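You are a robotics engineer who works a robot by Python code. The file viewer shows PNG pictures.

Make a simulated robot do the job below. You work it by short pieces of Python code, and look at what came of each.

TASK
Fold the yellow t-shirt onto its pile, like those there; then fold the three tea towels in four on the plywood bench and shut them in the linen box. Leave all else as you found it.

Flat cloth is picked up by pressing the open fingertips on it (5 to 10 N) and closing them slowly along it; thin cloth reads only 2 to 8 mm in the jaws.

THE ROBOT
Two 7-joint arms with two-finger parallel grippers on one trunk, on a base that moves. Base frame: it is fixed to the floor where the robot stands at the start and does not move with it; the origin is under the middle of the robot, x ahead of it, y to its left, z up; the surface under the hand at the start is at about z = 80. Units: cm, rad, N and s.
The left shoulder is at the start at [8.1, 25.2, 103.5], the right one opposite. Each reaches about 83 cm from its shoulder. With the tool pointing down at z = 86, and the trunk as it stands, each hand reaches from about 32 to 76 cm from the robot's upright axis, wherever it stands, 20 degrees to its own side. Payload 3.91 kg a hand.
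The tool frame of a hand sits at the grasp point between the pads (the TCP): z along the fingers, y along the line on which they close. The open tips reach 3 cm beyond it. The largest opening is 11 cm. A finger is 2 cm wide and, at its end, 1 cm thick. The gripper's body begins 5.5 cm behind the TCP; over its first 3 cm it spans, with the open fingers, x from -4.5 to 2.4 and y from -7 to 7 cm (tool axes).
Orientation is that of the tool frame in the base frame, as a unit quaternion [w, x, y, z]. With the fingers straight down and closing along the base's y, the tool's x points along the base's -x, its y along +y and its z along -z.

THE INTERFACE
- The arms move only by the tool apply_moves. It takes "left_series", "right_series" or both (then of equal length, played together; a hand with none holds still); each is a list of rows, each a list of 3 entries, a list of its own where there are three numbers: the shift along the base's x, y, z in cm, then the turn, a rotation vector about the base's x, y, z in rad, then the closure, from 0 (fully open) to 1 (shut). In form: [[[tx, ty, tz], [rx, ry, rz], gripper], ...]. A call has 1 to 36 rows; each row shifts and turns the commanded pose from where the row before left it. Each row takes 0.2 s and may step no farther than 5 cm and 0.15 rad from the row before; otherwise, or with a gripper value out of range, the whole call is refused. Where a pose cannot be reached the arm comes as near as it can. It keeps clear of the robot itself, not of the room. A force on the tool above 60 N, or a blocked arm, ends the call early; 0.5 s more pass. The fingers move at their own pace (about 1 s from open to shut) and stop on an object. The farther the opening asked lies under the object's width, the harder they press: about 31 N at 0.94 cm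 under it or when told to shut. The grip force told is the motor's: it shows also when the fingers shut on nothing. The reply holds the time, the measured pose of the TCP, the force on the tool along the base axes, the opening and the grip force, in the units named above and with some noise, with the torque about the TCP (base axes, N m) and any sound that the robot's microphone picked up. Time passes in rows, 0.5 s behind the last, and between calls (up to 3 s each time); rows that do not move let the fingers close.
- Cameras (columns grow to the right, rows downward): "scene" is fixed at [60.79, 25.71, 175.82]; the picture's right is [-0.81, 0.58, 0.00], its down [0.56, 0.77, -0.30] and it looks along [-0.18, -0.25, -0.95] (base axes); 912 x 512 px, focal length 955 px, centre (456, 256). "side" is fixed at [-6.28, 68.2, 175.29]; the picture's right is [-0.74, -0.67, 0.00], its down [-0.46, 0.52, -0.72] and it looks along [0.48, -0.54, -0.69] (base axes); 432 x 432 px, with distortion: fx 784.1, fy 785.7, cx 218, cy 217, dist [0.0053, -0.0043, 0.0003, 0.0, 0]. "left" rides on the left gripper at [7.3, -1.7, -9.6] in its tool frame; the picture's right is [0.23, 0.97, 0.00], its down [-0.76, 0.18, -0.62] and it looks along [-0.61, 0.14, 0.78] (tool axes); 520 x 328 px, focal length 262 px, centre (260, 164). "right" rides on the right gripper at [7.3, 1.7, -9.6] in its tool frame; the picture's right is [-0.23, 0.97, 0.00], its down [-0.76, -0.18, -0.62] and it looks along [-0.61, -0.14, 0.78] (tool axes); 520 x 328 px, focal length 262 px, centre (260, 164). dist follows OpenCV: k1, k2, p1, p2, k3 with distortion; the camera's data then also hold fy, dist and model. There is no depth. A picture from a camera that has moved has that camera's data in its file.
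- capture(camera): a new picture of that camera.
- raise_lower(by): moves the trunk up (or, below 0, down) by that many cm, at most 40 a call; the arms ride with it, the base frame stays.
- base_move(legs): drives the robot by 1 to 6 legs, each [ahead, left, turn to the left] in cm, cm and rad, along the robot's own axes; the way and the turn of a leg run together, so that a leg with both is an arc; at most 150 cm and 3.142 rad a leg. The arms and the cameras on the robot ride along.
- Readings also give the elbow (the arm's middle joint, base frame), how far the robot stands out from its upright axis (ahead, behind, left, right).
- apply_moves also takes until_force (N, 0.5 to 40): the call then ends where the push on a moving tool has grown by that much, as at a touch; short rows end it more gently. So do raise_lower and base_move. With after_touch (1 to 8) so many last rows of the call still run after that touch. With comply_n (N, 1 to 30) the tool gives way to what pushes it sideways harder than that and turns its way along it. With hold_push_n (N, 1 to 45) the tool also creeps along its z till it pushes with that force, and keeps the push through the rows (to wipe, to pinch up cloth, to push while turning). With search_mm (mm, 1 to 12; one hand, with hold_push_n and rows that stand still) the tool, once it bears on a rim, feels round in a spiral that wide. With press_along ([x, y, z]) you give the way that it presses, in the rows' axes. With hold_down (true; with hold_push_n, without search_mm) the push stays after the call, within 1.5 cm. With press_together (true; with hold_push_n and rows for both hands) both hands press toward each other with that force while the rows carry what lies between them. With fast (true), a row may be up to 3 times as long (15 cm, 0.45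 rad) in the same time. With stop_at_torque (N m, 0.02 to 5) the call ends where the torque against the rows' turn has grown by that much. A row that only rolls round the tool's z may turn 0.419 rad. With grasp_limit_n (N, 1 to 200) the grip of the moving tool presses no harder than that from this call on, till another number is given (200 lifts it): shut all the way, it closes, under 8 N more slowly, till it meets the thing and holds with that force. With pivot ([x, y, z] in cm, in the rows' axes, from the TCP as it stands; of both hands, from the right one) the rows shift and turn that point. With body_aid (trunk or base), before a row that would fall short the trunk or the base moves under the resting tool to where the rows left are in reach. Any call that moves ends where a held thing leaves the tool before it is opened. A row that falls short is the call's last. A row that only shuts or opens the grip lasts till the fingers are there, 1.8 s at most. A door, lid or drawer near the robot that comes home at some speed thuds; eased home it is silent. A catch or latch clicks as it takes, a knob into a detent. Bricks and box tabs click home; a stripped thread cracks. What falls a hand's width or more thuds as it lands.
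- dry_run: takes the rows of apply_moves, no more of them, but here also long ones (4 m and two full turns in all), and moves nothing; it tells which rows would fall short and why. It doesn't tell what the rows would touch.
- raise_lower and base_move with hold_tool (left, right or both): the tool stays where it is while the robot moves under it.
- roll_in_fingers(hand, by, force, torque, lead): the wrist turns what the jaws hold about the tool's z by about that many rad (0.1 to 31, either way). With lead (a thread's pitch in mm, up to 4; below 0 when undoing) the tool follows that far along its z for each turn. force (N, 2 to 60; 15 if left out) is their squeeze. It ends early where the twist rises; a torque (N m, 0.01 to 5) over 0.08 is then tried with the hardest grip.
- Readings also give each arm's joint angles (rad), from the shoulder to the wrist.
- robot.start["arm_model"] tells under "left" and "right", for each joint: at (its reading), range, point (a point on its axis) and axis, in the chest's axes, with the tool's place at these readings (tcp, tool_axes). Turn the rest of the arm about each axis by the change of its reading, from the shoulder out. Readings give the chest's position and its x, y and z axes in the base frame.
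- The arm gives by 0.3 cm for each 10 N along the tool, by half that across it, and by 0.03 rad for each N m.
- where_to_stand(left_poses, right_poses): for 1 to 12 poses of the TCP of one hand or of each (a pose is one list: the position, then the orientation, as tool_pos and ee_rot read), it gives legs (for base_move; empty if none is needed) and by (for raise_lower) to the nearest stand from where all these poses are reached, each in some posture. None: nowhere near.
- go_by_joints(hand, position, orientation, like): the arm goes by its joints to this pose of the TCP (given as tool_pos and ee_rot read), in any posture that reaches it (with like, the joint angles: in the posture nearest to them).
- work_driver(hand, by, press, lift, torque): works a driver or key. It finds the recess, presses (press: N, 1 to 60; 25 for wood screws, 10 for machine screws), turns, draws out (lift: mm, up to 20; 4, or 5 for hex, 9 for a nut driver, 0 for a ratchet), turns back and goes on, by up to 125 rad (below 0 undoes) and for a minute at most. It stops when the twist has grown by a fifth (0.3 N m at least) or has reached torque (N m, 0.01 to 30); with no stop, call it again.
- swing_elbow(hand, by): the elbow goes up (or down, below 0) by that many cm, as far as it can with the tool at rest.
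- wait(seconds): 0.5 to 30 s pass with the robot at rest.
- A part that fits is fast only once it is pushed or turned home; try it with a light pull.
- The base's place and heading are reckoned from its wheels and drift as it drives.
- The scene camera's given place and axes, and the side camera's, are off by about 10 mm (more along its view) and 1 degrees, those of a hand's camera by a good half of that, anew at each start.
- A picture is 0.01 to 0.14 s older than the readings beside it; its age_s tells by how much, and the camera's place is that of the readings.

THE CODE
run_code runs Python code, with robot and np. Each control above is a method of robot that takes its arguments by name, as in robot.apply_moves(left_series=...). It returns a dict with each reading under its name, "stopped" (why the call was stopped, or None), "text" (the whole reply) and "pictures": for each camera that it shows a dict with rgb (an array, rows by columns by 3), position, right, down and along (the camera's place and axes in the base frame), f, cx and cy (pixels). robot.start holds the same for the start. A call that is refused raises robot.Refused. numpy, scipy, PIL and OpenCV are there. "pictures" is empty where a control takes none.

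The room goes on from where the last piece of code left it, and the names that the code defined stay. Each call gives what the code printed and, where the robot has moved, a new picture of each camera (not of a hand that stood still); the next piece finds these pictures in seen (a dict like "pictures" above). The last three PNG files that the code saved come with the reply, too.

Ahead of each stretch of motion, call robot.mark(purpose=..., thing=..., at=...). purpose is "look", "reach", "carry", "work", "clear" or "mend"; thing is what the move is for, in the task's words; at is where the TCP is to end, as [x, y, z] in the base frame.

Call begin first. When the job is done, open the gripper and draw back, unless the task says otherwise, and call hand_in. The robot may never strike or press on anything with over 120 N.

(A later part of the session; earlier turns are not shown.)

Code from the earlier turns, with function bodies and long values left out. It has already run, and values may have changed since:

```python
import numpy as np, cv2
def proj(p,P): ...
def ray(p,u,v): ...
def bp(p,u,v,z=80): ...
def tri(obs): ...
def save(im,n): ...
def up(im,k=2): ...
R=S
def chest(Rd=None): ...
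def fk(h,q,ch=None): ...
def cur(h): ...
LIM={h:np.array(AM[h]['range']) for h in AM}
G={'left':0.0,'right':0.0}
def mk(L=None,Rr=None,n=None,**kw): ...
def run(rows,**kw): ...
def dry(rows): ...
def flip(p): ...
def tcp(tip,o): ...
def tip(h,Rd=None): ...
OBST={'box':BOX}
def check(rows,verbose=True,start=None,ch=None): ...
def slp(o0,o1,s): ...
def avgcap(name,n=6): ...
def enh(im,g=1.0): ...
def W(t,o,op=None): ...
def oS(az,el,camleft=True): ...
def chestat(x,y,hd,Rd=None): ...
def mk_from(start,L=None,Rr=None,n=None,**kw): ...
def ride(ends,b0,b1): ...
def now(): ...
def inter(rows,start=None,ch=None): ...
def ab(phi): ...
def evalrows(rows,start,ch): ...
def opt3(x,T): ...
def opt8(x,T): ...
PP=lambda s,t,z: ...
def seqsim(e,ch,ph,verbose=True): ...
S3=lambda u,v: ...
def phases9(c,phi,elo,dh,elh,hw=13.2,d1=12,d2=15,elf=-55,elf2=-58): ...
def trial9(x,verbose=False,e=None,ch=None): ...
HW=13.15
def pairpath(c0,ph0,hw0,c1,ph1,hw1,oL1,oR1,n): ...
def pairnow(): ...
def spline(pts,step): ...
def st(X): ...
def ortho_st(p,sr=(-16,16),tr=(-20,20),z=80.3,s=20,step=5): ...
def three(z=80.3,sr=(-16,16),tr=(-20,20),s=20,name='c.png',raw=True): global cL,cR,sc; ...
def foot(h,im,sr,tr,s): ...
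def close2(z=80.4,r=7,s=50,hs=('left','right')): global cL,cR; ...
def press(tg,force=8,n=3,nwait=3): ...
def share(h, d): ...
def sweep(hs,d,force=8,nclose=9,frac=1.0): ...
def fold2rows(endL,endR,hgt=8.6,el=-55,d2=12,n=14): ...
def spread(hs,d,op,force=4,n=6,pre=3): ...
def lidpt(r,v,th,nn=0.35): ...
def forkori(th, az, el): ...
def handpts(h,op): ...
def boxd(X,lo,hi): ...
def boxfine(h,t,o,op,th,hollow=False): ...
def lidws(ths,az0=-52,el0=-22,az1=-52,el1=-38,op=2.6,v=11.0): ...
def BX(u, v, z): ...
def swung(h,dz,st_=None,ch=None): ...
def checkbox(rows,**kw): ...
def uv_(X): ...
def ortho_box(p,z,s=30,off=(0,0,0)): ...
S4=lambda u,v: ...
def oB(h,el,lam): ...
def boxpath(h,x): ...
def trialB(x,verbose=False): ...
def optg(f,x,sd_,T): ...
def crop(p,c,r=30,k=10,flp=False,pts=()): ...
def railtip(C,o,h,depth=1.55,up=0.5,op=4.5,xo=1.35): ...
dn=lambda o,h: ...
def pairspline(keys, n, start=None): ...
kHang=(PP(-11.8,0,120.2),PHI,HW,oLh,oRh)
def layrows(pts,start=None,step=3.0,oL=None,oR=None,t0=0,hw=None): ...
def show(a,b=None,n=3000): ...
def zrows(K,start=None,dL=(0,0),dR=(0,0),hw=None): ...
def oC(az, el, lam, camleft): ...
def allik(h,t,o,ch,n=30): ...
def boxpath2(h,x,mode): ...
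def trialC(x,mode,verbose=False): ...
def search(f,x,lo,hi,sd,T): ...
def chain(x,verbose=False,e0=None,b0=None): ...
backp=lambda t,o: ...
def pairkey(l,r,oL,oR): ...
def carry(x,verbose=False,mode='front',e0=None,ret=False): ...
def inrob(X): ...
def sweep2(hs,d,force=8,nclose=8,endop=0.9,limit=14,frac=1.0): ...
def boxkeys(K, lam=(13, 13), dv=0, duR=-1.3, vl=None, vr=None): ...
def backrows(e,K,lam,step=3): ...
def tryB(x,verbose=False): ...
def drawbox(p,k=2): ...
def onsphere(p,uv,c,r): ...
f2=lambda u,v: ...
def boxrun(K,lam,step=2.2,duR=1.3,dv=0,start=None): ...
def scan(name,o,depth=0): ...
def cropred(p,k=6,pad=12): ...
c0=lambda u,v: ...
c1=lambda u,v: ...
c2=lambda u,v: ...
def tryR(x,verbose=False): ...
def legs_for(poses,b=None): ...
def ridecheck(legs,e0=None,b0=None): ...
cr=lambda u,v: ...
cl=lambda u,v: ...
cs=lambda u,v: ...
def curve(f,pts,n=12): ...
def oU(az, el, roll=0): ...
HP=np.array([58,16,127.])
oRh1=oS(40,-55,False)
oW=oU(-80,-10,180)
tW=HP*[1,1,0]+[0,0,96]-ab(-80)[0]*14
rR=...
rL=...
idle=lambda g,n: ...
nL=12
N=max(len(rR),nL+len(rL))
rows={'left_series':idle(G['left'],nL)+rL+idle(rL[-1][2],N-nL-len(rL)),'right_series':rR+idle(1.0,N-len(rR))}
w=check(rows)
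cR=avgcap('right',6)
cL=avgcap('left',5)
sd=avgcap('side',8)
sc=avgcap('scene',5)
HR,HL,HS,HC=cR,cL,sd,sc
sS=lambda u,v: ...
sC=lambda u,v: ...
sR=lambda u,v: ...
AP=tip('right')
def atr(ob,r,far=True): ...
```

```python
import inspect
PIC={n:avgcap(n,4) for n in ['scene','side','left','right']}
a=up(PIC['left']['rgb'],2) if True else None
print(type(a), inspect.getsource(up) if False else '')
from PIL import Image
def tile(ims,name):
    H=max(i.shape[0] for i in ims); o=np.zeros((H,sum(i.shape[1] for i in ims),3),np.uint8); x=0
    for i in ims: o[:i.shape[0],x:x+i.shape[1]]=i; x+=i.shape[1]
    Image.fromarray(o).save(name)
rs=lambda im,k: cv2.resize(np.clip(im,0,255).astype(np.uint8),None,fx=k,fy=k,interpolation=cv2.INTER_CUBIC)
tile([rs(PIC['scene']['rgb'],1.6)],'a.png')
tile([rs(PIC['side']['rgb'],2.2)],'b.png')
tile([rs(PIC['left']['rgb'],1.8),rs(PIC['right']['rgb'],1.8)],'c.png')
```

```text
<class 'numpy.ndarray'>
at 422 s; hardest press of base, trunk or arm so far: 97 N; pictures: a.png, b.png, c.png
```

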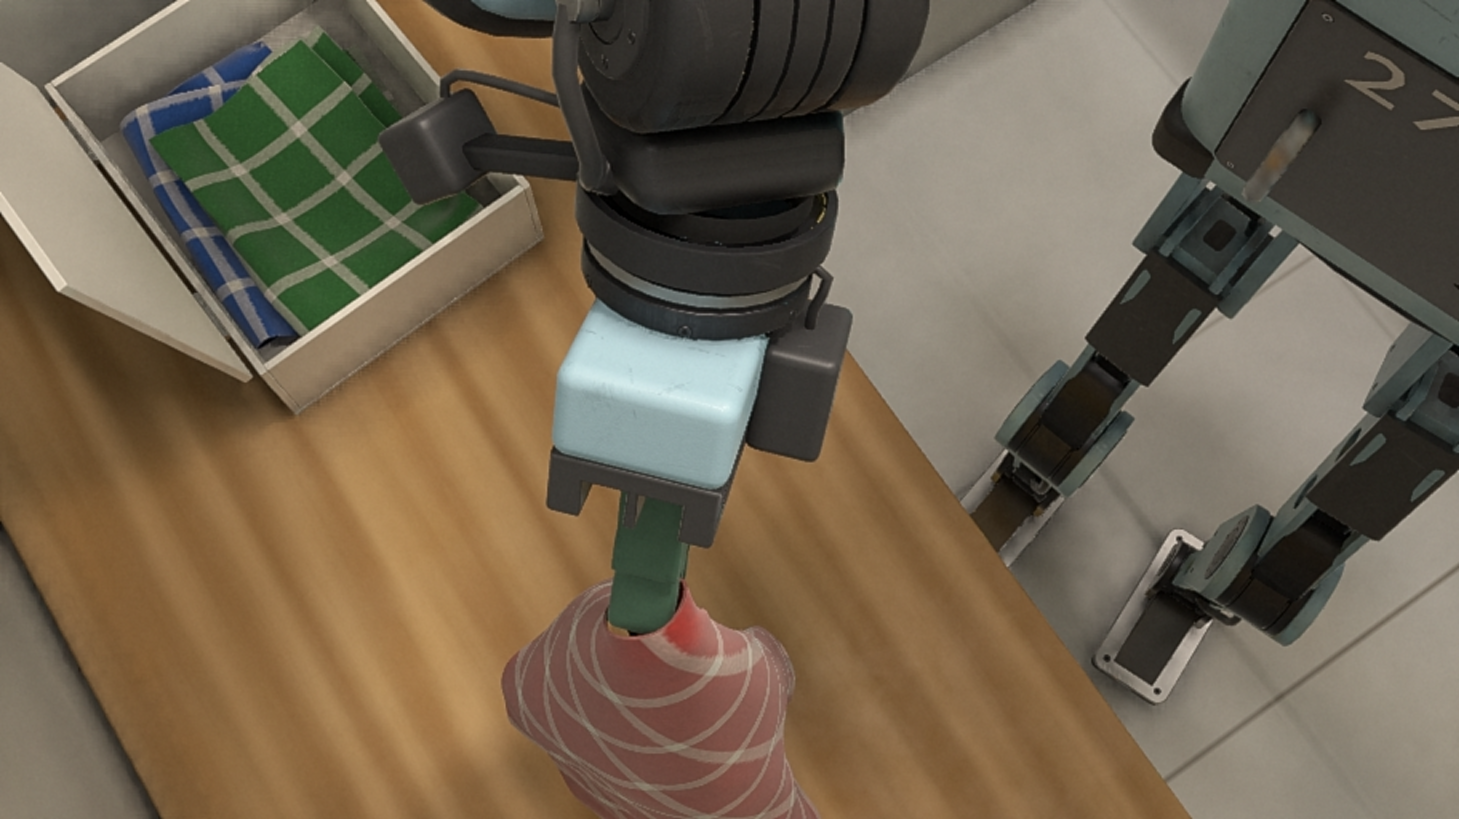

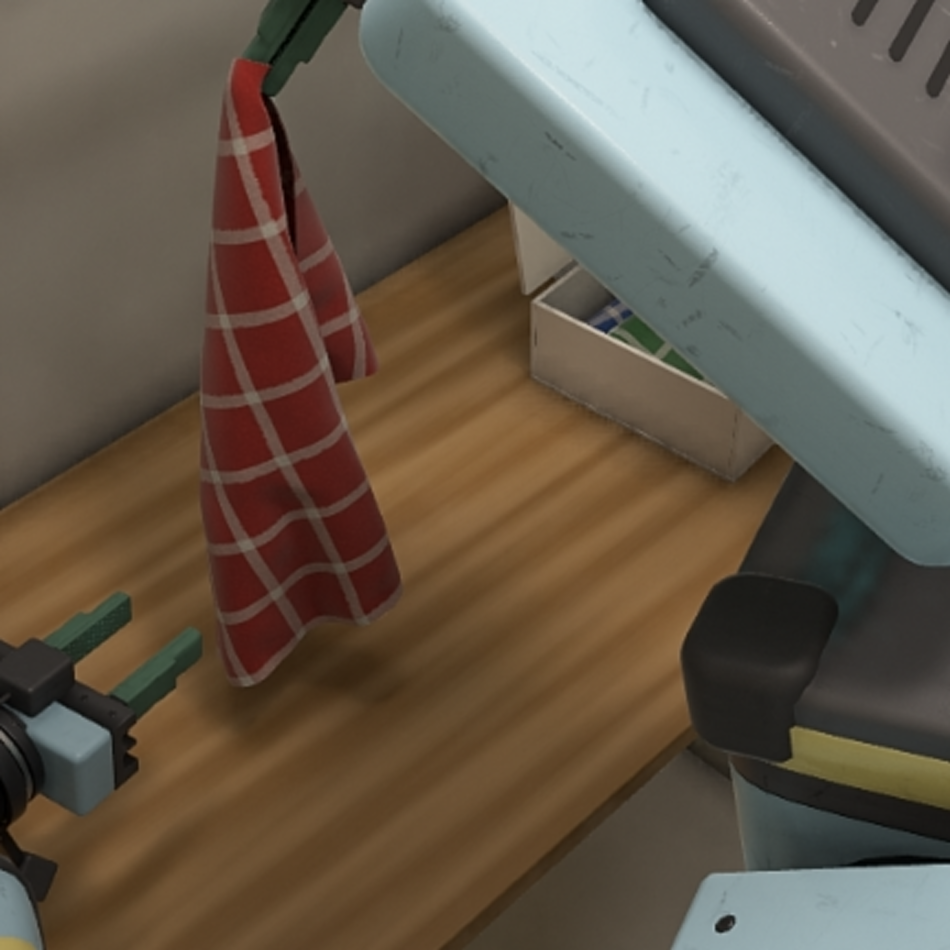

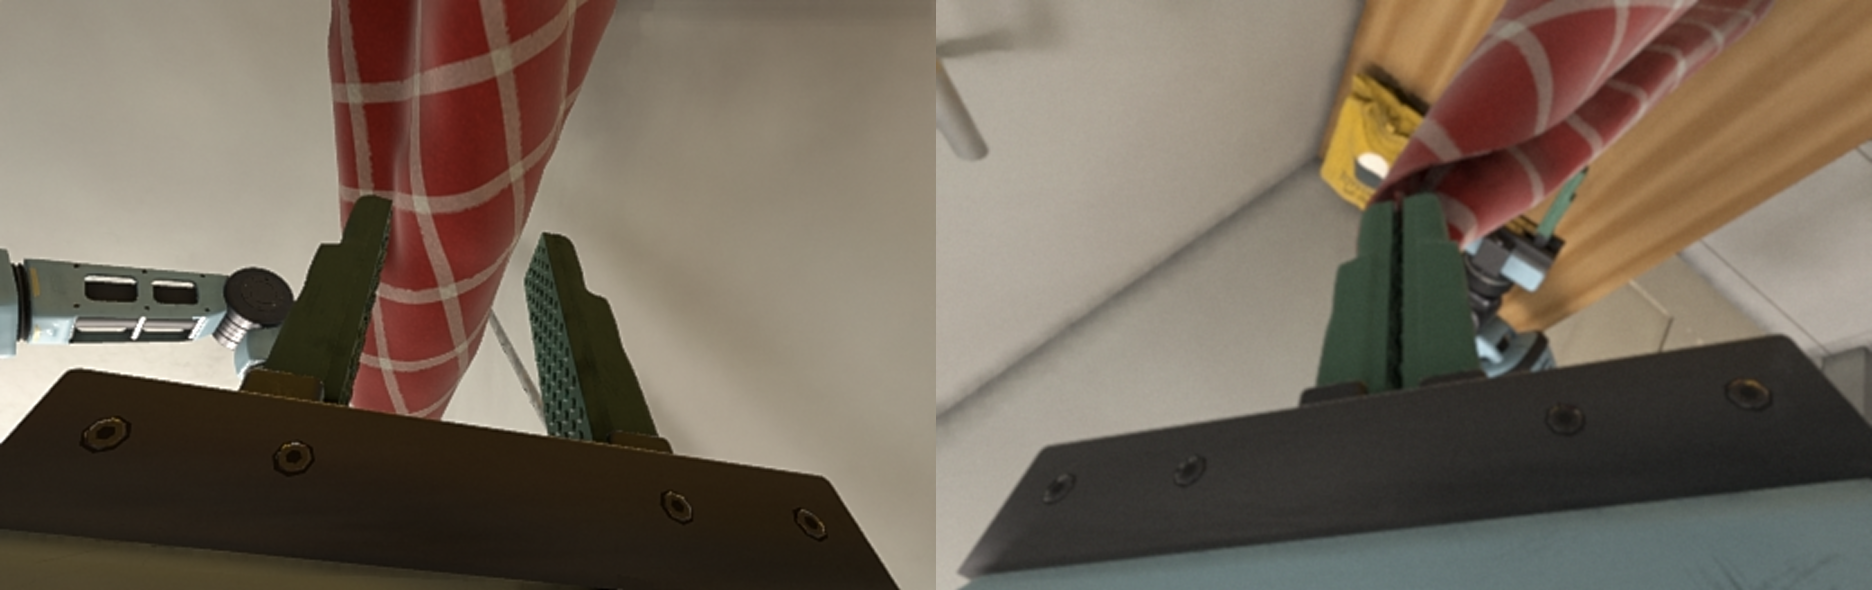

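```python
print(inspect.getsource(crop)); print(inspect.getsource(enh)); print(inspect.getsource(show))
PIC={n:avgcap(n,10) for n in ['scene','side','right','left']}
AP=tip('right');print(AP,cur('right')[1].as_matrix().round(2))
def cr_(p,P,r,k,g=0.7):
    u,v=proj(p,np.array(P))[:2] if np.ndim(proj(p,np.array(P)))==1 else proj(p,np.array(P))[0]
    M=np.array([[k,0,-(u-r)*k],[0,k,-(v-r)*k]],float)
    im=cv2.warpAffine(np.clip(p['rgb'],0,255).astype(np.float32),M,(int(2*r*k),int(2*r*k)),flags=cv2.INTER_CUBIC)
    return (np.clip(im/255,0,1)**g*255).astype(np.uint8)
tile([cr_(PIC['side'],AP+[0,0,-6],70,6.5),cr_(PIC['scene'],AP+[0,1,-6],114,4)],'a.png')
tile([cr_(PIC['right'],AP+[0,0,-6],110,4.5),cr_(PIC['side'],AP+[0,0,-30],110,4.5)],'b.png')
```

```text
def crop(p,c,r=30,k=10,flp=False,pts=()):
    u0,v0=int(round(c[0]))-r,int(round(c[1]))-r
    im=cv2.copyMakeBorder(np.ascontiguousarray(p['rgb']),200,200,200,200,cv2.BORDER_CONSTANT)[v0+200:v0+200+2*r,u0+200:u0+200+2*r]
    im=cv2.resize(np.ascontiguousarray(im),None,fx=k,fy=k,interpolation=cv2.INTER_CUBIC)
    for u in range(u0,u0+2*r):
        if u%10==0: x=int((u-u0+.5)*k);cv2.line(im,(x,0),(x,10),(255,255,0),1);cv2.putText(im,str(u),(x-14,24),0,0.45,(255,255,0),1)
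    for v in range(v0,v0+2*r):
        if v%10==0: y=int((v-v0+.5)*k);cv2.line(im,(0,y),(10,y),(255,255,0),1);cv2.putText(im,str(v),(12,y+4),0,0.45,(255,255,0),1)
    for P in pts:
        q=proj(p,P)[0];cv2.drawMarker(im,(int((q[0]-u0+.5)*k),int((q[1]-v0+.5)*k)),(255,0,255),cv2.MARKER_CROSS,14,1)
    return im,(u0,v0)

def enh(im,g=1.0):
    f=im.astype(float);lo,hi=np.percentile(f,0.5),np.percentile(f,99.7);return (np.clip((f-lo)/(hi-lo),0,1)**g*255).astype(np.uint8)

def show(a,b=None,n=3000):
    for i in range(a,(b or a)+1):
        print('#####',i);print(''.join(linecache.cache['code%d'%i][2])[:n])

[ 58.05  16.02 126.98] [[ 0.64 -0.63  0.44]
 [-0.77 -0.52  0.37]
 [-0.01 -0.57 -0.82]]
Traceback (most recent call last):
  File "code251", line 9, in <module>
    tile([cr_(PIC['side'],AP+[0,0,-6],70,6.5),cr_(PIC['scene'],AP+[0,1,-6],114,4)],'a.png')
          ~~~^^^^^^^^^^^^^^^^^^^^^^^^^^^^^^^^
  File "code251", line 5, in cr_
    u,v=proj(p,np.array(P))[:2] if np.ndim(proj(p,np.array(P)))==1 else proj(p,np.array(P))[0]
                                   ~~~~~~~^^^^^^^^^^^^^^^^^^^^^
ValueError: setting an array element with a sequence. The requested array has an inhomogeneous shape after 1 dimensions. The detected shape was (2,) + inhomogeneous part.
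at 422 s; hardest press of base, trunk or arm so far: 97 N; pictures: none, as the robot has not moved
```

```python
def cr_(p,P,r,k,g=0.7):
    u,v=proj(p,np.array(P,float))[0]
    M=np.array([[k,0,-(u-r)*k],[0,k,-(v-r)*k]],float)
    im=cv2.warpAffine(np.clip(p['rgb'],0,255).astype(np.float32),M,(int(2*r*k),int(2*r*k)),flags=cv2.INTER_CUBIC)
    return (np.clip(im/255,0,1)**g*255).astype(np.uint8)
tile([cr_(PIC['side'],AP+[0,0,-6],70,6.5),cr_(PIC['scene'],AP+[0,1,-6],114,4)],'a.png')
tile([cr_(PIC['right'],AP+[0,0,-6],110,4.5),cr_(PIC['side'],AP+[0,0,-30],110,4.5)],'b.png')
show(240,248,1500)
```

```text
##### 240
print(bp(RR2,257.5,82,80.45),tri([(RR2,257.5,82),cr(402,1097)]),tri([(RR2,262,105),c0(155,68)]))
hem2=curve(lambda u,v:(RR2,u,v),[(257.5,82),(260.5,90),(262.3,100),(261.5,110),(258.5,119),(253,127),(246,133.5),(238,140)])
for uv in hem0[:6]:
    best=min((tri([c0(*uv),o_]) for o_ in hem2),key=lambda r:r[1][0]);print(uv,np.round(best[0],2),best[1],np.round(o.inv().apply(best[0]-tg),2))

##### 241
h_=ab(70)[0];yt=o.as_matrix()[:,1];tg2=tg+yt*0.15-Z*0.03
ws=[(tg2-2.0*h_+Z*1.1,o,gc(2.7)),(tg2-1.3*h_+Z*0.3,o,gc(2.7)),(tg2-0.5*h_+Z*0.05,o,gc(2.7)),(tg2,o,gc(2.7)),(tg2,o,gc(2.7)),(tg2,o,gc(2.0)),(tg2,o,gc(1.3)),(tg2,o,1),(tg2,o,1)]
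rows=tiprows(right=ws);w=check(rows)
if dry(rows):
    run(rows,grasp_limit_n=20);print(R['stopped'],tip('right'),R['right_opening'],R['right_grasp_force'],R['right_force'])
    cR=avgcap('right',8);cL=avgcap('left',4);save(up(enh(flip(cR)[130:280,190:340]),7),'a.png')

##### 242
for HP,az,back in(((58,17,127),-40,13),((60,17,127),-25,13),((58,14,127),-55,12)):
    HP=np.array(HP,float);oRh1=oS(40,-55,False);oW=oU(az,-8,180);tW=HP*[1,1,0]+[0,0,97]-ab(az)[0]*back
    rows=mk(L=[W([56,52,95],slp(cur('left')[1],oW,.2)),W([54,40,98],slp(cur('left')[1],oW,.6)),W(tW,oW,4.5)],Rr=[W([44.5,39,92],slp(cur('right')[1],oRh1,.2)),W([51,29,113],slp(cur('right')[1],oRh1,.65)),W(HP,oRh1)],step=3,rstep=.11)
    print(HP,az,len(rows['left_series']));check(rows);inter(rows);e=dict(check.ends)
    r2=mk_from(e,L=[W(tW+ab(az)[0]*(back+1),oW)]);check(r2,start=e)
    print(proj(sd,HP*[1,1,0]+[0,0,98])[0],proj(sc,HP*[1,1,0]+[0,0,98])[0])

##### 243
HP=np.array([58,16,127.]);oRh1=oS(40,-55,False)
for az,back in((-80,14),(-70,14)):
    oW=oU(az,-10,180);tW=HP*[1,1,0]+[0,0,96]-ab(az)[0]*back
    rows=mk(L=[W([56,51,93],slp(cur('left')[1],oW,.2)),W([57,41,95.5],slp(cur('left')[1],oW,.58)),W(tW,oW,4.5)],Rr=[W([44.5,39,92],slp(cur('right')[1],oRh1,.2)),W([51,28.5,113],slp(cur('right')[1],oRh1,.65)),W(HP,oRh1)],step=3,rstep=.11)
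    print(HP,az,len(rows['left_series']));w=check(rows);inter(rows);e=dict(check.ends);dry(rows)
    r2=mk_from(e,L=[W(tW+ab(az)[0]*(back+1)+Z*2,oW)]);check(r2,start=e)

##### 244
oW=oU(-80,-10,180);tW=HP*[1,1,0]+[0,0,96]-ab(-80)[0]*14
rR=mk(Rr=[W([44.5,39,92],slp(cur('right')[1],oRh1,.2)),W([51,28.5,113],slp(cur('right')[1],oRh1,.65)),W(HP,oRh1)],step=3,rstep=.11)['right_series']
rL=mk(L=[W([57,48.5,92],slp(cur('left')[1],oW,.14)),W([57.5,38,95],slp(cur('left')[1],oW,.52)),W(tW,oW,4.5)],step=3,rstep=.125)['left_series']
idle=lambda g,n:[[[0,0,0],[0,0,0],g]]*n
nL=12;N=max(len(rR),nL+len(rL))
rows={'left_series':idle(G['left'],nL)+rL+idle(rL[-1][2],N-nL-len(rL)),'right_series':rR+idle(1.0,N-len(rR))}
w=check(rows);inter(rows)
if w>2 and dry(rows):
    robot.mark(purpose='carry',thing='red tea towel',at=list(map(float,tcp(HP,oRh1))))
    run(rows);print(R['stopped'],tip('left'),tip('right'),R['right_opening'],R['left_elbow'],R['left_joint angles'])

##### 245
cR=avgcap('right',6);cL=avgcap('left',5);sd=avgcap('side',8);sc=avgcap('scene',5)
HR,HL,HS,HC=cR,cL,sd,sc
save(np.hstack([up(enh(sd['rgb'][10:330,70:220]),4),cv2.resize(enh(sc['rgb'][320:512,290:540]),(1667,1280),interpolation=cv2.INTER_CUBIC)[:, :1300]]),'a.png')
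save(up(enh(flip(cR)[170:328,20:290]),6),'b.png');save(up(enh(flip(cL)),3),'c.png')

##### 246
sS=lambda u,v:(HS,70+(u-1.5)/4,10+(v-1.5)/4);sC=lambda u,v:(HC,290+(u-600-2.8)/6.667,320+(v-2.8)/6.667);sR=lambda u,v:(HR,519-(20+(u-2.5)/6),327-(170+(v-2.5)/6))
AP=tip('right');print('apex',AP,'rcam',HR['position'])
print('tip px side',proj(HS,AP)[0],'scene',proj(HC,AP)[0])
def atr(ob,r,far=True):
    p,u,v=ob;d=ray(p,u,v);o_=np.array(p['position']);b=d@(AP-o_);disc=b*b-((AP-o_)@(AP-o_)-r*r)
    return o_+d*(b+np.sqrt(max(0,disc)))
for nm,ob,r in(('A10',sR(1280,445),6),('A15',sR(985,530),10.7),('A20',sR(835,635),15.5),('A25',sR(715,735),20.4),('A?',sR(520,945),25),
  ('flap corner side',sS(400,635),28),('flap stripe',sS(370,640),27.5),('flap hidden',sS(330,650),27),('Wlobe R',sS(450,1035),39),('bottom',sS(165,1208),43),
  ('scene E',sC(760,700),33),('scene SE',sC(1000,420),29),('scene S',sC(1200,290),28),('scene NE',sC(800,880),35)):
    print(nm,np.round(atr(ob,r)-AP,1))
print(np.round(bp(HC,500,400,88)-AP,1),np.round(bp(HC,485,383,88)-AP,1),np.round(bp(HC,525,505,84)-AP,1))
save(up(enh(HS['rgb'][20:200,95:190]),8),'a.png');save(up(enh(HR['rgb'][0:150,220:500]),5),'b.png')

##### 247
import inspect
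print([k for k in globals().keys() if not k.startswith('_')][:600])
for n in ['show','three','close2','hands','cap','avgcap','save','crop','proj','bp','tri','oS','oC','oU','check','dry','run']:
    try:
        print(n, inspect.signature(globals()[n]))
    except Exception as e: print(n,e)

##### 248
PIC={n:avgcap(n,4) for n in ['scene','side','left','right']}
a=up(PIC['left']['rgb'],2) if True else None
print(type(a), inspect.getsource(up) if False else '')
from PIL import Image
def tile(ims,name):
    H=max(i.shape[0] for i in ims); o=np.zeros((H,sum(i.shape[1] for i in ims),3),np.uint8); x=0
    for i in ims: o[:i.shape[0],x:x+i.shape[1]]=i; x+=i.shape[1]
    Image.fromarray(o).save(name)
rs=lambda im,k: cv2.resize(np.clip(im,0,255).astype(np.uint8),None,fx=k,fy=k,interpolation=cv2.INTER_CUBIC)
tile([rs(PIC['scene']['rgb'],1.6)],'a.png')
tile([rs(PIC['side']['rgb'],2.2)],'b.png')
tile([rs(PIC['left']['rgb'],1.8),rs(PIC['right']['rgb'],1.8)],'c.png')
at 422 s; hardest press of base, trunk or arm so far: 97 N; pictures: a.png, b.png
```

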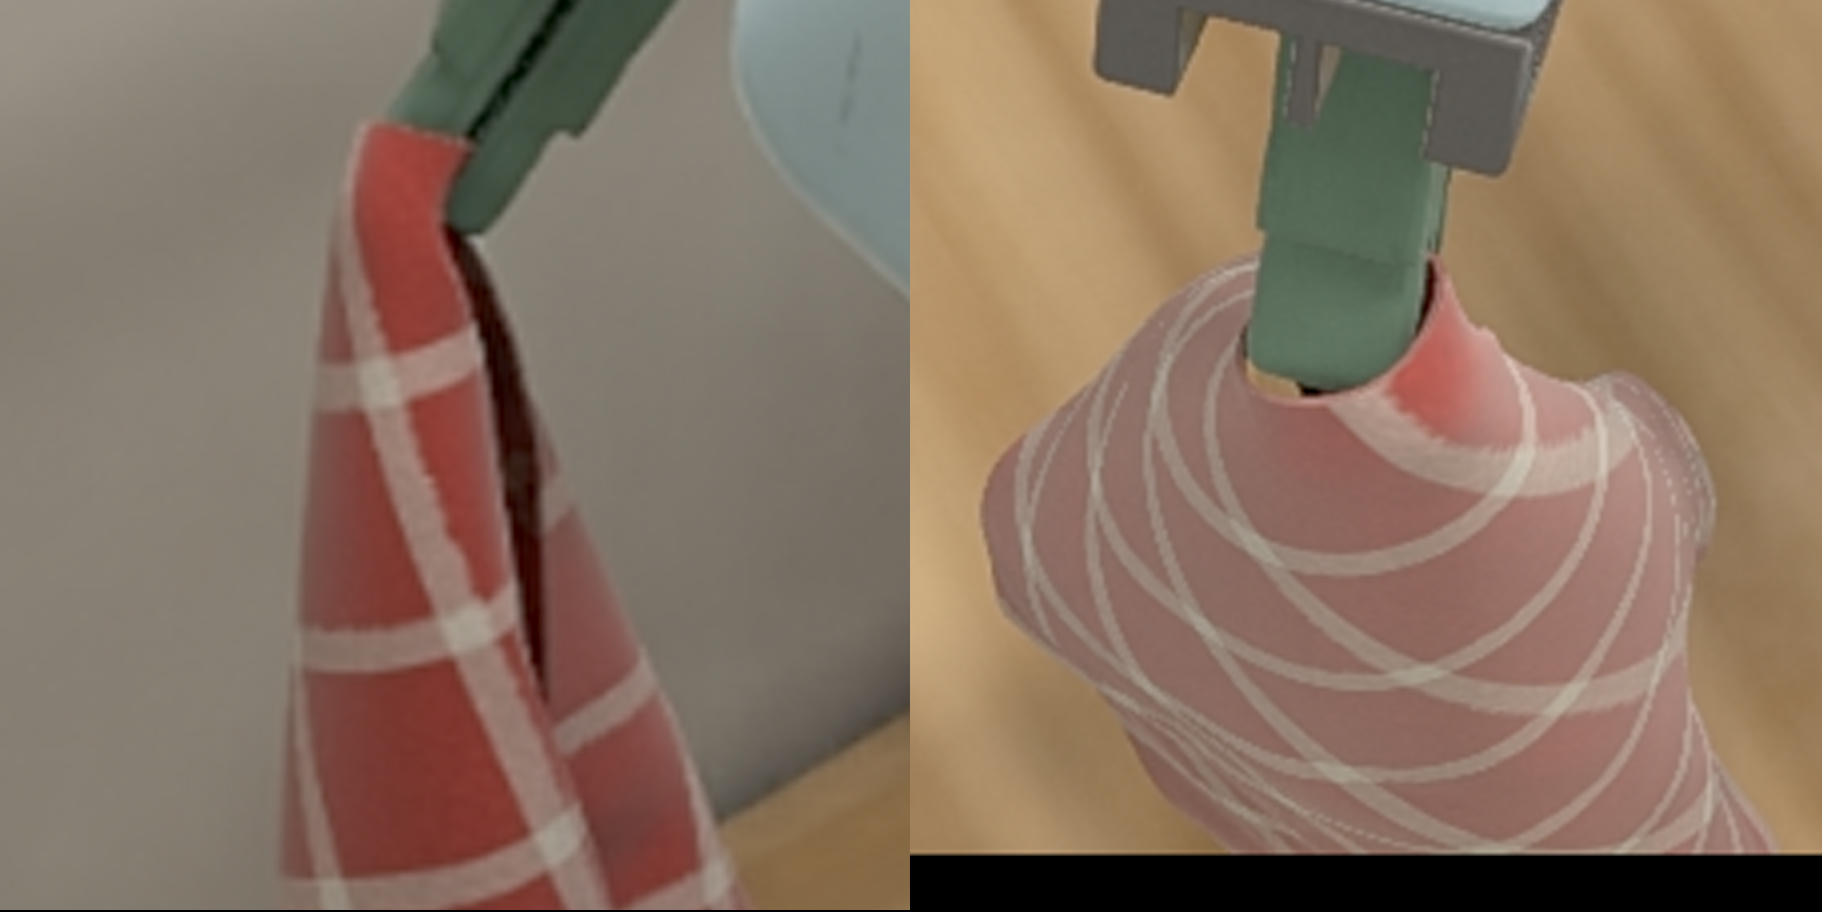

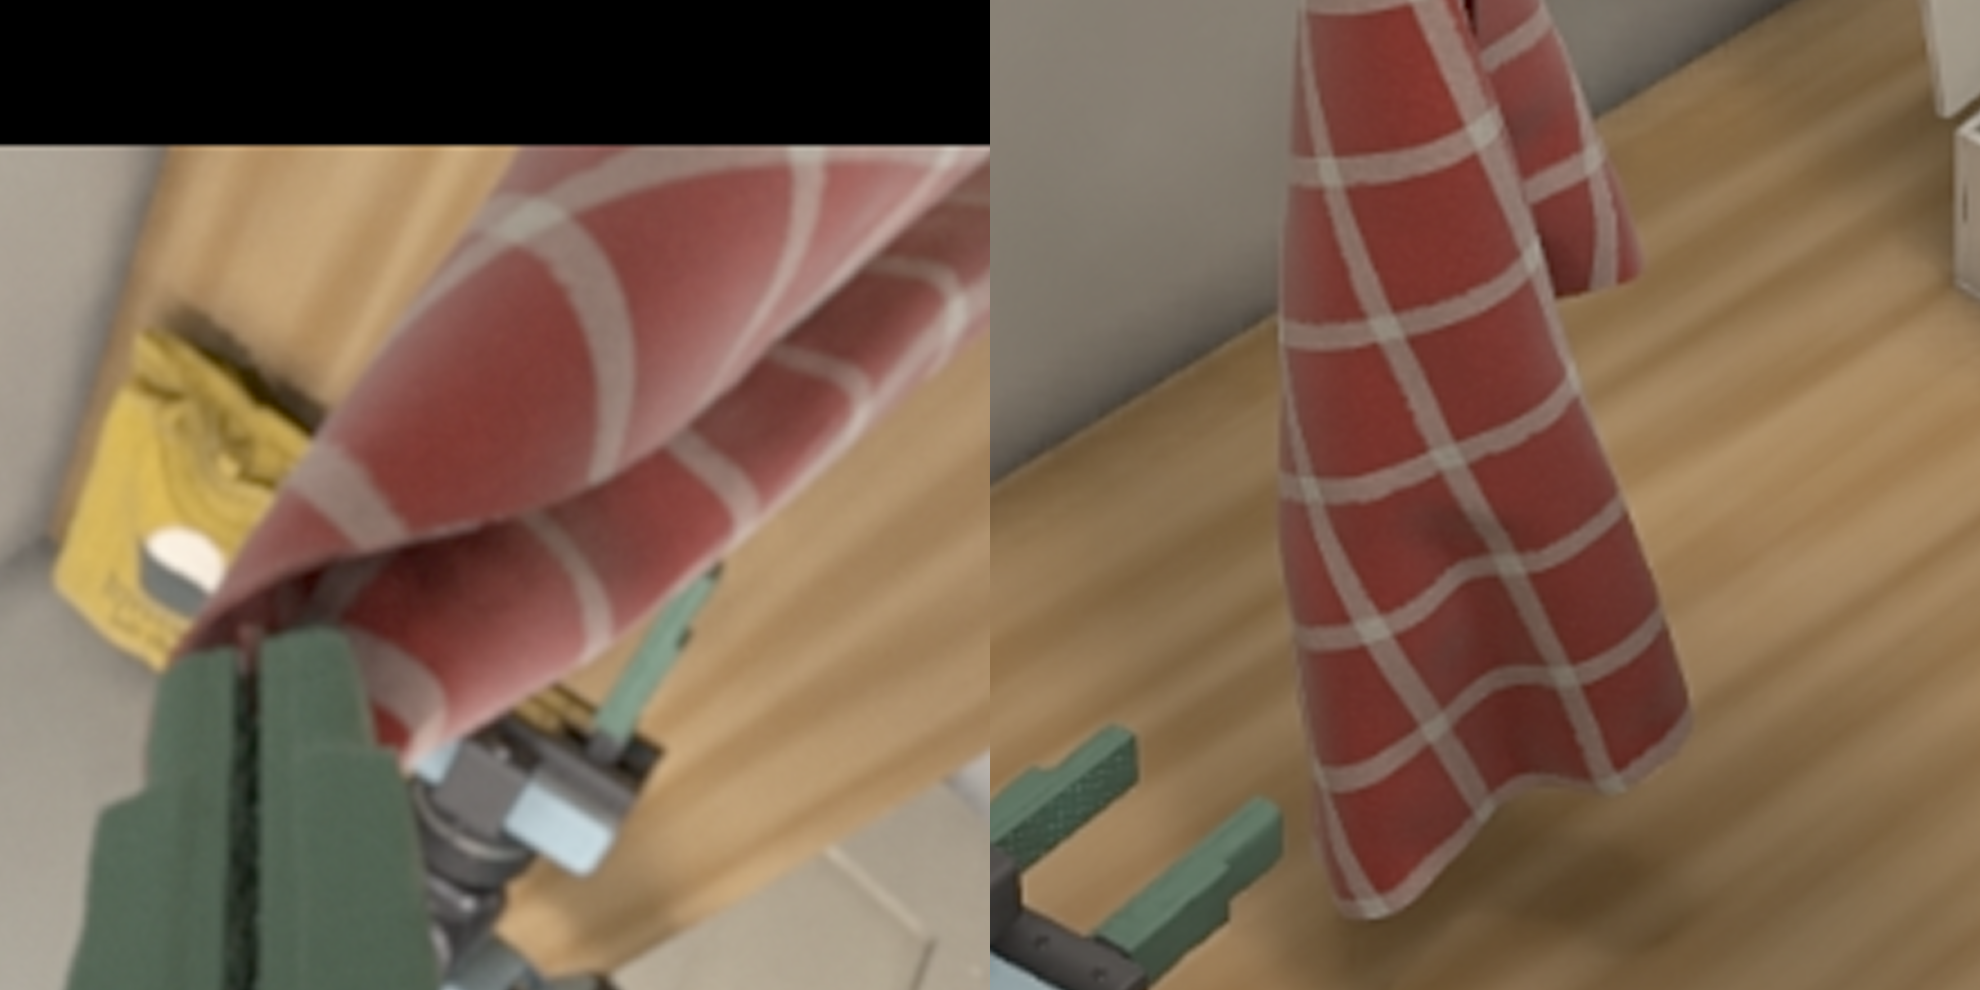

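```python
print(OBST, [np.round(BX(u,v,88.8),1) for u in (0,18.9) for v in (-12.1,12.1)])
print(chest(R), [np.round(p,1) for p in fk('left',R['left_joint angles'])[2]], LIM)
```

```text
{'rail': {'lo': array([ 77.5, -44. , 128. ]), 'hi': array([ 84. ,  35. , 131.5])}, 'box': {'lo': array([ 45.3, -44. ,  80. ]), 'hi': array([ 67.5, -16.3,  89. ])}, 'lid': {'lo': array([ 66.3, -43. ,  88. ]), 'hi': array([ 72. , -16.5, 111.5])}} [array([ 65.4, -17.4,  88.8]), array([ 66.6, -41.6,  88.8]), array([ 46.6, -18.3,  88.8]), array([ 47.7, -42.5,  88.8])]
(array([  4.37,  19.15, 124.86]), array([[ 0.94, -0.28,  0.19],
       [ 0.27,  0.96,  0.05],
       [-0.2 ,  0.  ,  0.98]])) [array([  1.2,  37.2, 124.5]), array([ -0.7,  43.9, 124.5]), array([  5.6,  49.2, 118.8]), array([ 22.6,  59.3, 106.1]), array([ 32.3,  58.4, 103. ]), array([51.6, 51.2, 99.8]), array([52.6, 45.8, 98.8])] {'left': array([[-1.15,  2.97],
       [-0.4 ,  2.57],
       [-2.57,  2.57],
       [ 0.03,  2.51],
       [-2.86,  2.86],
       [-2.01,  2.01],
       [-3.  ,  3.  ]]), 'right': array([[-1.15,  2.97],
       [-0.4 ,  2.57],
       [-2.57,  2.57],
       [ 0.03,  2.51],
       [-2.86,  2.86],
       [-2.01,  2.01],
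       [-3.  ,  3.  ]])}
at 422 s; hardest press of base, trunk or arm so far: 97 N; pictures: none, as the robot has not moved
```

```python
ST=(11.35,22.87,-0.35)
def holdsim(e,b0,b1,hs=('left','right'),n=16,verbose=True):
    # base moves b0->b1, hands in hs hold their place, others ride
    b0=np.array(b0);b1=np.array(b1);e=dict(e);worst={};bp_=b0;err=0
    for s in np.arange(1,n+1)/n:
        b=b0+(b1-b0)*s;rd=ride(e,bp_,b);e={h:(e[h] if h in hs else rd[h]) for h in e};bp_=b
        m,e=evalrows({h+'_series':[[[0,0,0],[0,0,0],1]] for h in e},e,chestat(*b));err=max(err,m['err'])
        worst[m['clr'][1]]=min(worst.get(m['clr'][1],99),m['clr'][0])
    if verbose: print('hold',worst,'err',err,{h:np.round(v[2],2) for h,v in e.items()})
    return e
def ev(name,start,ch,**kw):
    rows=mk_from(start,**kw);m,e=evalrows(rows,start,ch);print(name,len(list(rows.values())[0]),m,{h:np.round(v[2],2) for h,v in e.items()});return e
bnow=np.array(R['robot x, y, heading']);oRh=oS(40,-55,False)
def oD(az,el): return oU(az,el,180)
for opt_ in('here','ST'):
    print('==',opt_)
    e=now();ch=chest()
    if opt_=='ST': e=holdsim(e,bnow,ST);ch=chestat(*ST)
    e=ev('raise',e,ch,L=[W([58,30,96],oD(-85,-10))],Rr=[W([56,16,141],oRh)])
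    e=ev('grab',e,ch,L=[W([60,17,96],oD(-85,-10))])
    e=ev('spread',e,ch,L=[W([61,33,101],oD(-80,-50)),W([61,42,108],oD(-78,-75))],Rr=[W([64,4,130],oRh),W([70,-1,109],oRh)])
    e=ev('lay',e,ch,L=[W([43,39,84],oD(-78,-85))],Rr=[W([52,-4,87],oRh)])
    if opt_=='here': e=holdsim(e,bnow,ST,('right',));ch=chestat(*ST);print(e['left'][0])
    e=ev('c11',e,ch,L=[W([69,16,84],oS(-44,-92))])
    e=ev('lift',e,ch,L=[W([60,21,108],oS(-10,-65)),W(PP(-11.8,HW,120.2),kHang[3])],Rr=[W([57,-3,108],oRh),W(PP(-11.8,-HW,120.2),kHang[4])])
```

```text
== here
raise 5 {'err': np.float64(0.0), 'clr': (7.0, 'lelb/Lwall'), 'ff': np.float64(64.3), 'lim': 0.25} {'left': array([ 1.23,  0.16, -1.15,  0.67,  2.45, -1.27, -1.76]), 'right': array([ 2.26,  0.65, -1.15,  1.58,  1.65, -1.76, -0.98])}
grab 5 {'err': np.float64(0.0), 'clr': (8.6, 'lcam/bench'), 'ff': np.float64(61.9), 'lim': 0.22} {'left': array([ 1.27, -0.18, -1.17,  0.37,  2.43, -1.19, -1.81]), 'right': array([ 2.26,  0.65, -1.15,  1.58,  1.65, -1.76, -0.98])}
spread 14 {'err': np.float64(0.0), 'clr': (6.2, 'rcam/lid'), 'ff': np.float64(56.7), 'lim': 0.26} {'left': array([ 1.91,  0.18, -1.71,  0.84,  1.97, -1.43, -1.  ]), 'right': array([ 1.61,  1.16, -1.29,  1.67,  1.47, -1.1 , -1.48])}
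lay 10 {'err': np.float64(0.0), 'clr': (1.8, 'relb/Rwall'), 'ff': np.float64(53.0), 'lim': 0.36} {'left': array([ 1.7 ,  0.4 , -2.06,  1.68,  1.47, -0.99, -0.33]), 'right': array([ 1.12,  1.46, -1.57,  2.15,  0.7 , -0.56, -0.88])}
hold {'relb/Rwall': 1.7, 'rbody/box': 3.8} err 0 {'left': array([ 1.7 ,  0.4 , -2.06,  1.68,  1.47, -0.99, -0.33]), 'right': array([ 1.35,  0.8 , -1.63,  1.82,  1.16, -0.7 , -1.52])}
[54.16 16.65 86.99]
c11 5 {'err': np.float64(0.0), 'clr': (3.8, 'rbody/box'), 'ff': np.float64(33.4), 'lim': 0.52} {'left': array([ 1.62,  0.2 , -1.97,  0.93,  1.73, -1.17, -1.27]), 'right': array([ 1.35,  0.8 , -1.63,  1.82,  1.16, -0.7 , -1.52])}
lift 18 {'err': np.float64(0.0), 'clr': (4.4, 'rbody/box'), 'ff': np.float64(23.4), 'lim': 0.2} {'left': array([ 2.54, -0.06, -1.74,  1.86,  2.11, -1.81,  1.27]), 'right': array([ 1.88,  0.69, -1.35,  1.77,  1.58, -1.12, -1.38])}
== ST
hold {'lelb/Lwall': -8.8} err 0 {'left': array([ 0.18,  1.21, -0.57,  2.02,  2.84, -0.4 , -1.98]), 'right': array([ 1.99,  0.21, -1.22,  1.58,  1.58, -1.39, -1.18])}
raise 5 {'err': np.float64(0.0), 'clr': (-8.7, 'lelb/Lwall'), 'ff': np.float64(64.4), 'lim': 0.03} {'left': array([ 0.37,  1.18, -0.68,  1.88,  2.76, -0.57, -1.87]), 'right': array([ 2.24,  0.11, -1.1 ,  1.27,  1.74, -1.59, -1.29])}
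grab 5 {'err': np.float64(0.0), 'clr': (-6.6, 'lelb/Lwall'), 'ff': np.float64(67.1), 'lim': 0.16} {'left': array([ 0.78,  0.91, -1.03,  1.79,  2.47, -0.36, -1.57]), 'right': array([ 2.24,  0.11, -1.1 ,  1.27,  1.74, -1.59, -1.29])}
spread 14 {'err': np.float64(0.0), 'clr': (-8.1, 'lelb/Lwall'), 'ff': np.float64(56.7), 'lim': 0.43} {'left': array([ 2.01,  1.35, -1.69,  2.04,  1.75, -1.4 , -0.32]), 'right': array([ 1.65,  0.33, -1.27,  1.18,  1.51, -1.17, -1.83])}
lay 10 {'err': np.float64(0.0), 'clr': (-8.3, 'lelb/Lwall'), 'ff': np.float64(53.0), 'lim': 0.09} {'left': array([ 1.5 ,  1.16, -2.06,  2.41,  0.87, -1.12,  0.42]), 'right': array([ 1.21,  0.8 , -1.43,  1.82,  1.14, -0.8 , -1.59])}
c11 12 {'err': np.float64(0.0), 'clr': (-2.5, 'lelb/Lwall'), 'ff': np.float64(38.8), 'lim': 0.16} {'left': array([ 1.58,  0.22, -1.87,  0.93,  1.63, -1.22, -1.26]), 'right': array([ 1.21,  0.8 , -1.43,  1.82,  1.14, -0.8 , -1.59])}
lift 18 {'err': np.float64(0.0), 'clr': (4.4, 'rbody/box'), 'ff': np.float64(23.5), 'lim': 0.07} {'left': array([ 2.4 , -0.05, -1.64,  1.86,  2.03, -1.93,  1.35]), 'right': array([ 1.74,  0.66, -1.17,  1.77,  1.5 , -1.23, -1.39])}
at 422 s; hardest press of base, trunk or arm so far: 97 N; pictures: none, as the robot has not moved
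```

```python
HP2=np.array([53.5,17,141.]);rows=mk(Rr=[W(HP2,oRh)],n=8);w=check(rows)
if w>2 and dry(rows):
    robot.mark(purpose='carry',thing='red tea towel',at=list(map(float,tcp(HP2,oRh))))
    run(rows);print(R['stopped'],tip('right'),R['right_opening'],tip('left'),R['left_opening'])
```

```text
right clear {} elbow end [ 41.39 -14.73 139.3 ] zmin 132.1 maxerr 0.0 q [ 2.27  0.64 -1.14  1.64  1.68 -1.77 -0.89]
8 rows: every row is in reach
None [ 53.47  16.96 141.08] 0.19 [55.56 29.89 96.02] 4.46
at 424 s; hardest press of base, trunk or arm so far: 97 N; pictures: scene, right, side
```

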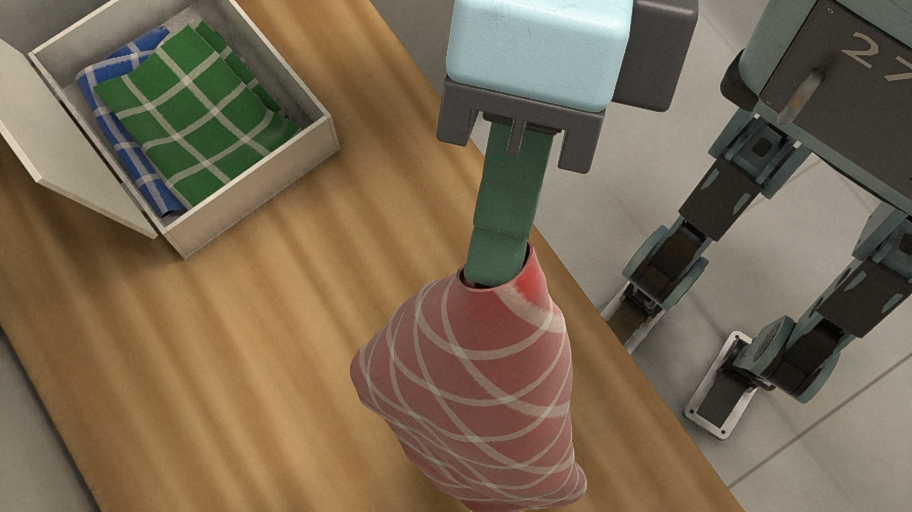

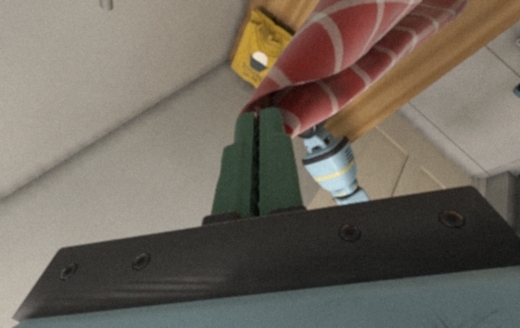

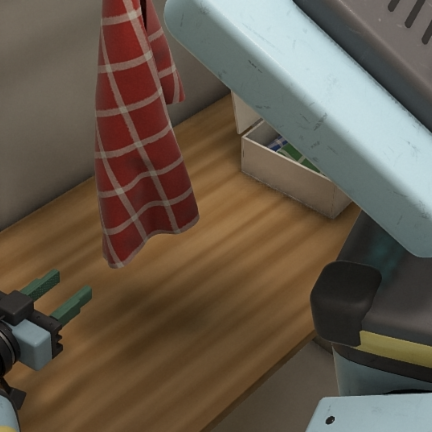

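```python
PIC={n:avgcap(n,8) for n in ['scene','side','left']}
save(up(enh(flip(PIC['left']),0.8),3),'a.png')
im,o_=crop(PIC['side'],(150,200),100,5);save(enh(im,.8),'b.png')
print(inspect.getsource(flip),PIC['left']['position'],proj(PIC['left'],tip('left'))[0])
```

```text
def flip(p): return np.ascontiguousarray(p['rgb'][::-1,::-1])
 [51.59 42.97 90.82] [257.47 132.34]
at 425 s; hardest press of base, trunk or arm so far: 97 N; pictures: a.png, b.png
```

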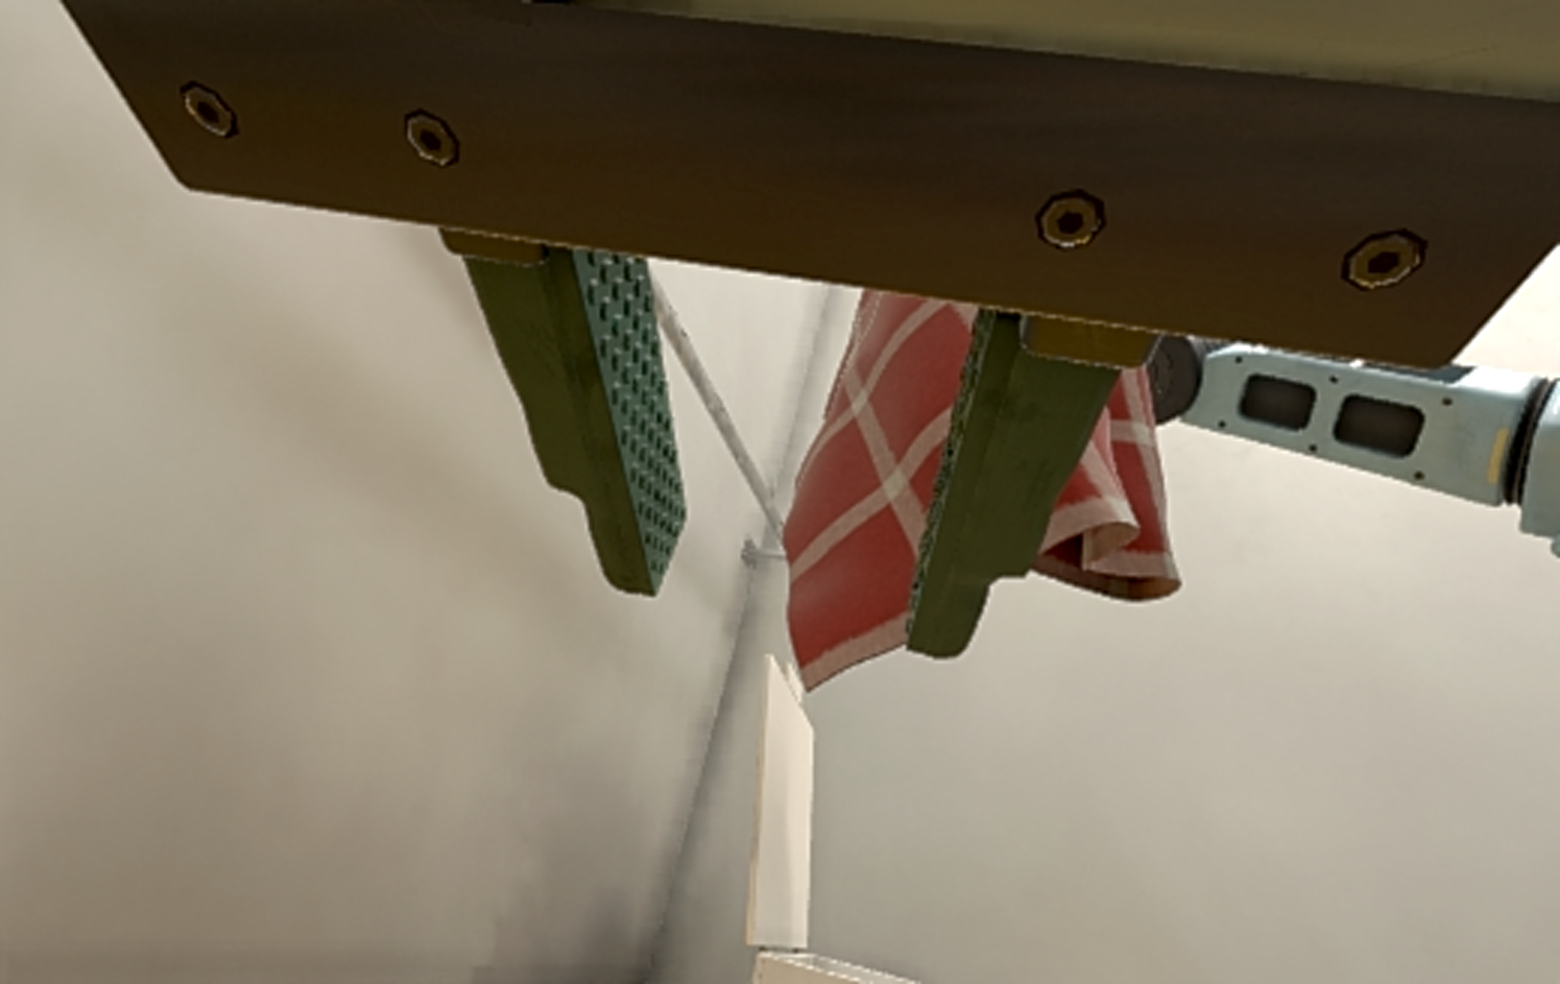

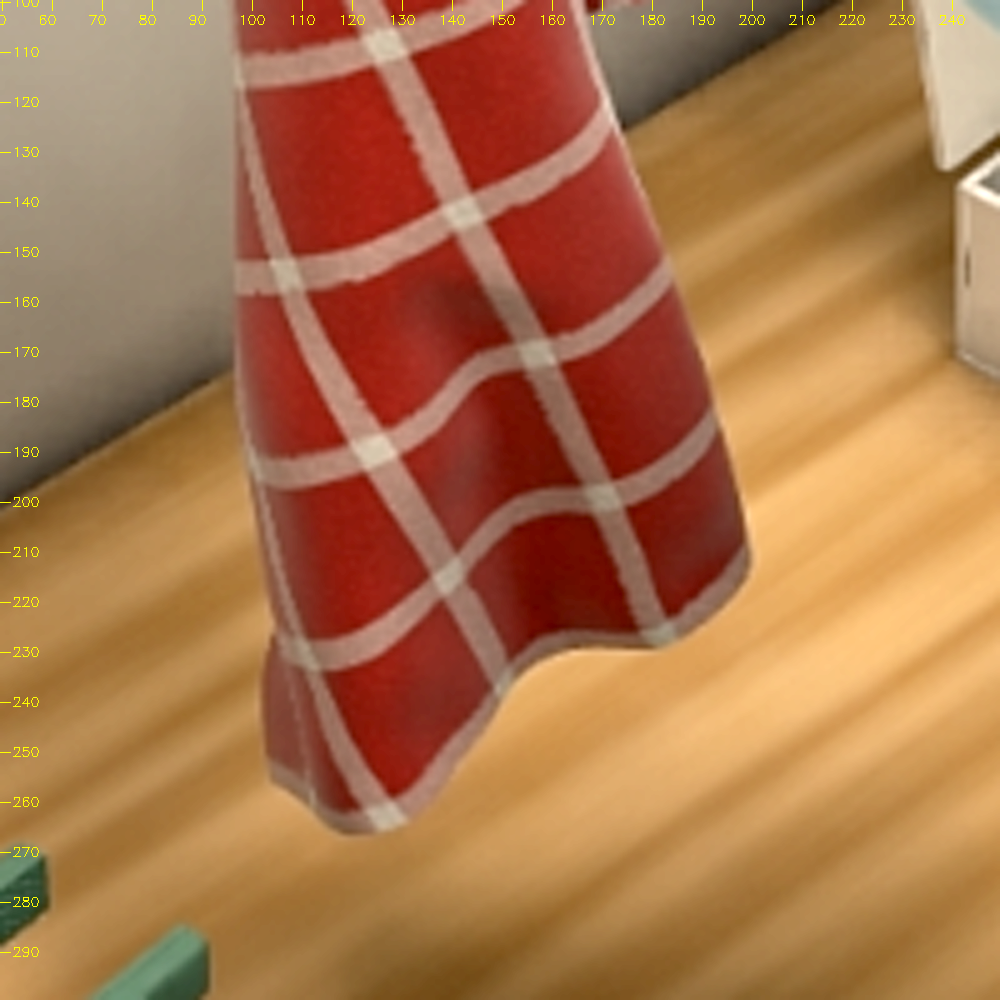

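```python
lf=lambda u,v:(PIC['left'],519-(u-1)/3,327-(v-1)/3);sf=lambda u,v:(PIC['side'],u,v)
Dp,er=tri([lf(806,692),sf(103.8,254.5)]);print('D',Dp,er)
# long edge
edS=curve(sf,[(103.8,254.5),(102.5,248),(102,241),(102.5,234),(104.5,227)])
for uv in [(797,660),(790,620),(787,580),(785,545)]:
    b=min((tri([lf(*uv),o_]) for o_ in edS),key=lambda r:r[1][0]);print(uv,np.round(b[0],1),b[1])
hmS=curve(sf,[(103.8,254.5),(112,259.5),(118,265),(126,266),(135,259),(150,239)])
for uv in [(850,668),(905,646)]:
    b=min((tri([lf(*uv),o_]) for o_ in hmS),key=lambda r:r[1][0]);print(uv,np.round(b[0],1),b[1])
print('x55',tri([lf(893,487),sf(106,230)]))
print(np.linalg.norm(Dp-tip('right')))
for h in('left',):
    p,o=cur(h);T=o.as_matrix()
    for s in(-1,1): print(p+T@[0,s*(R[h+'_opening']/2+0.5),3],proj(PIC['side'],p+T@[0,s*(R[h+'_opening']/2+0.5),3])[0])
im,o_=crop(PIC['side'],(70,290),45,9);save(enh(im,.8),'b.png')
```

```text
D [56.59 23.47 95.93] [0.3, 0.3]
(797, 660) [56.7 23.7 96.5] [0.01, 0.01]
(790, 620) [57.2 23.3 97.6] [0.01, 0.01]
(787, 580) [57.9 22.1 99.3] [0.0, 0.0]
(785, 545) [ 57.8  22.4 100.1] [0.34, 0.34]
(850, 668) [55.3 23.7 96.5] [0.03, 0.03]
(905, 646) [54.  24.1 97.1] [0.01, 0.01]
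x55 (array([ 55.16,  23.64, 101.96]), [0.13, 0.13])
45.72670055884218
[52.87 29.41 96.01] [ 91.09 293.22]
[58.24 30.38 96.03] [ 59.41 277.16]
at 425 s; hardest press of base, trunk or arm so far: 97 N; pictures: b.png
```

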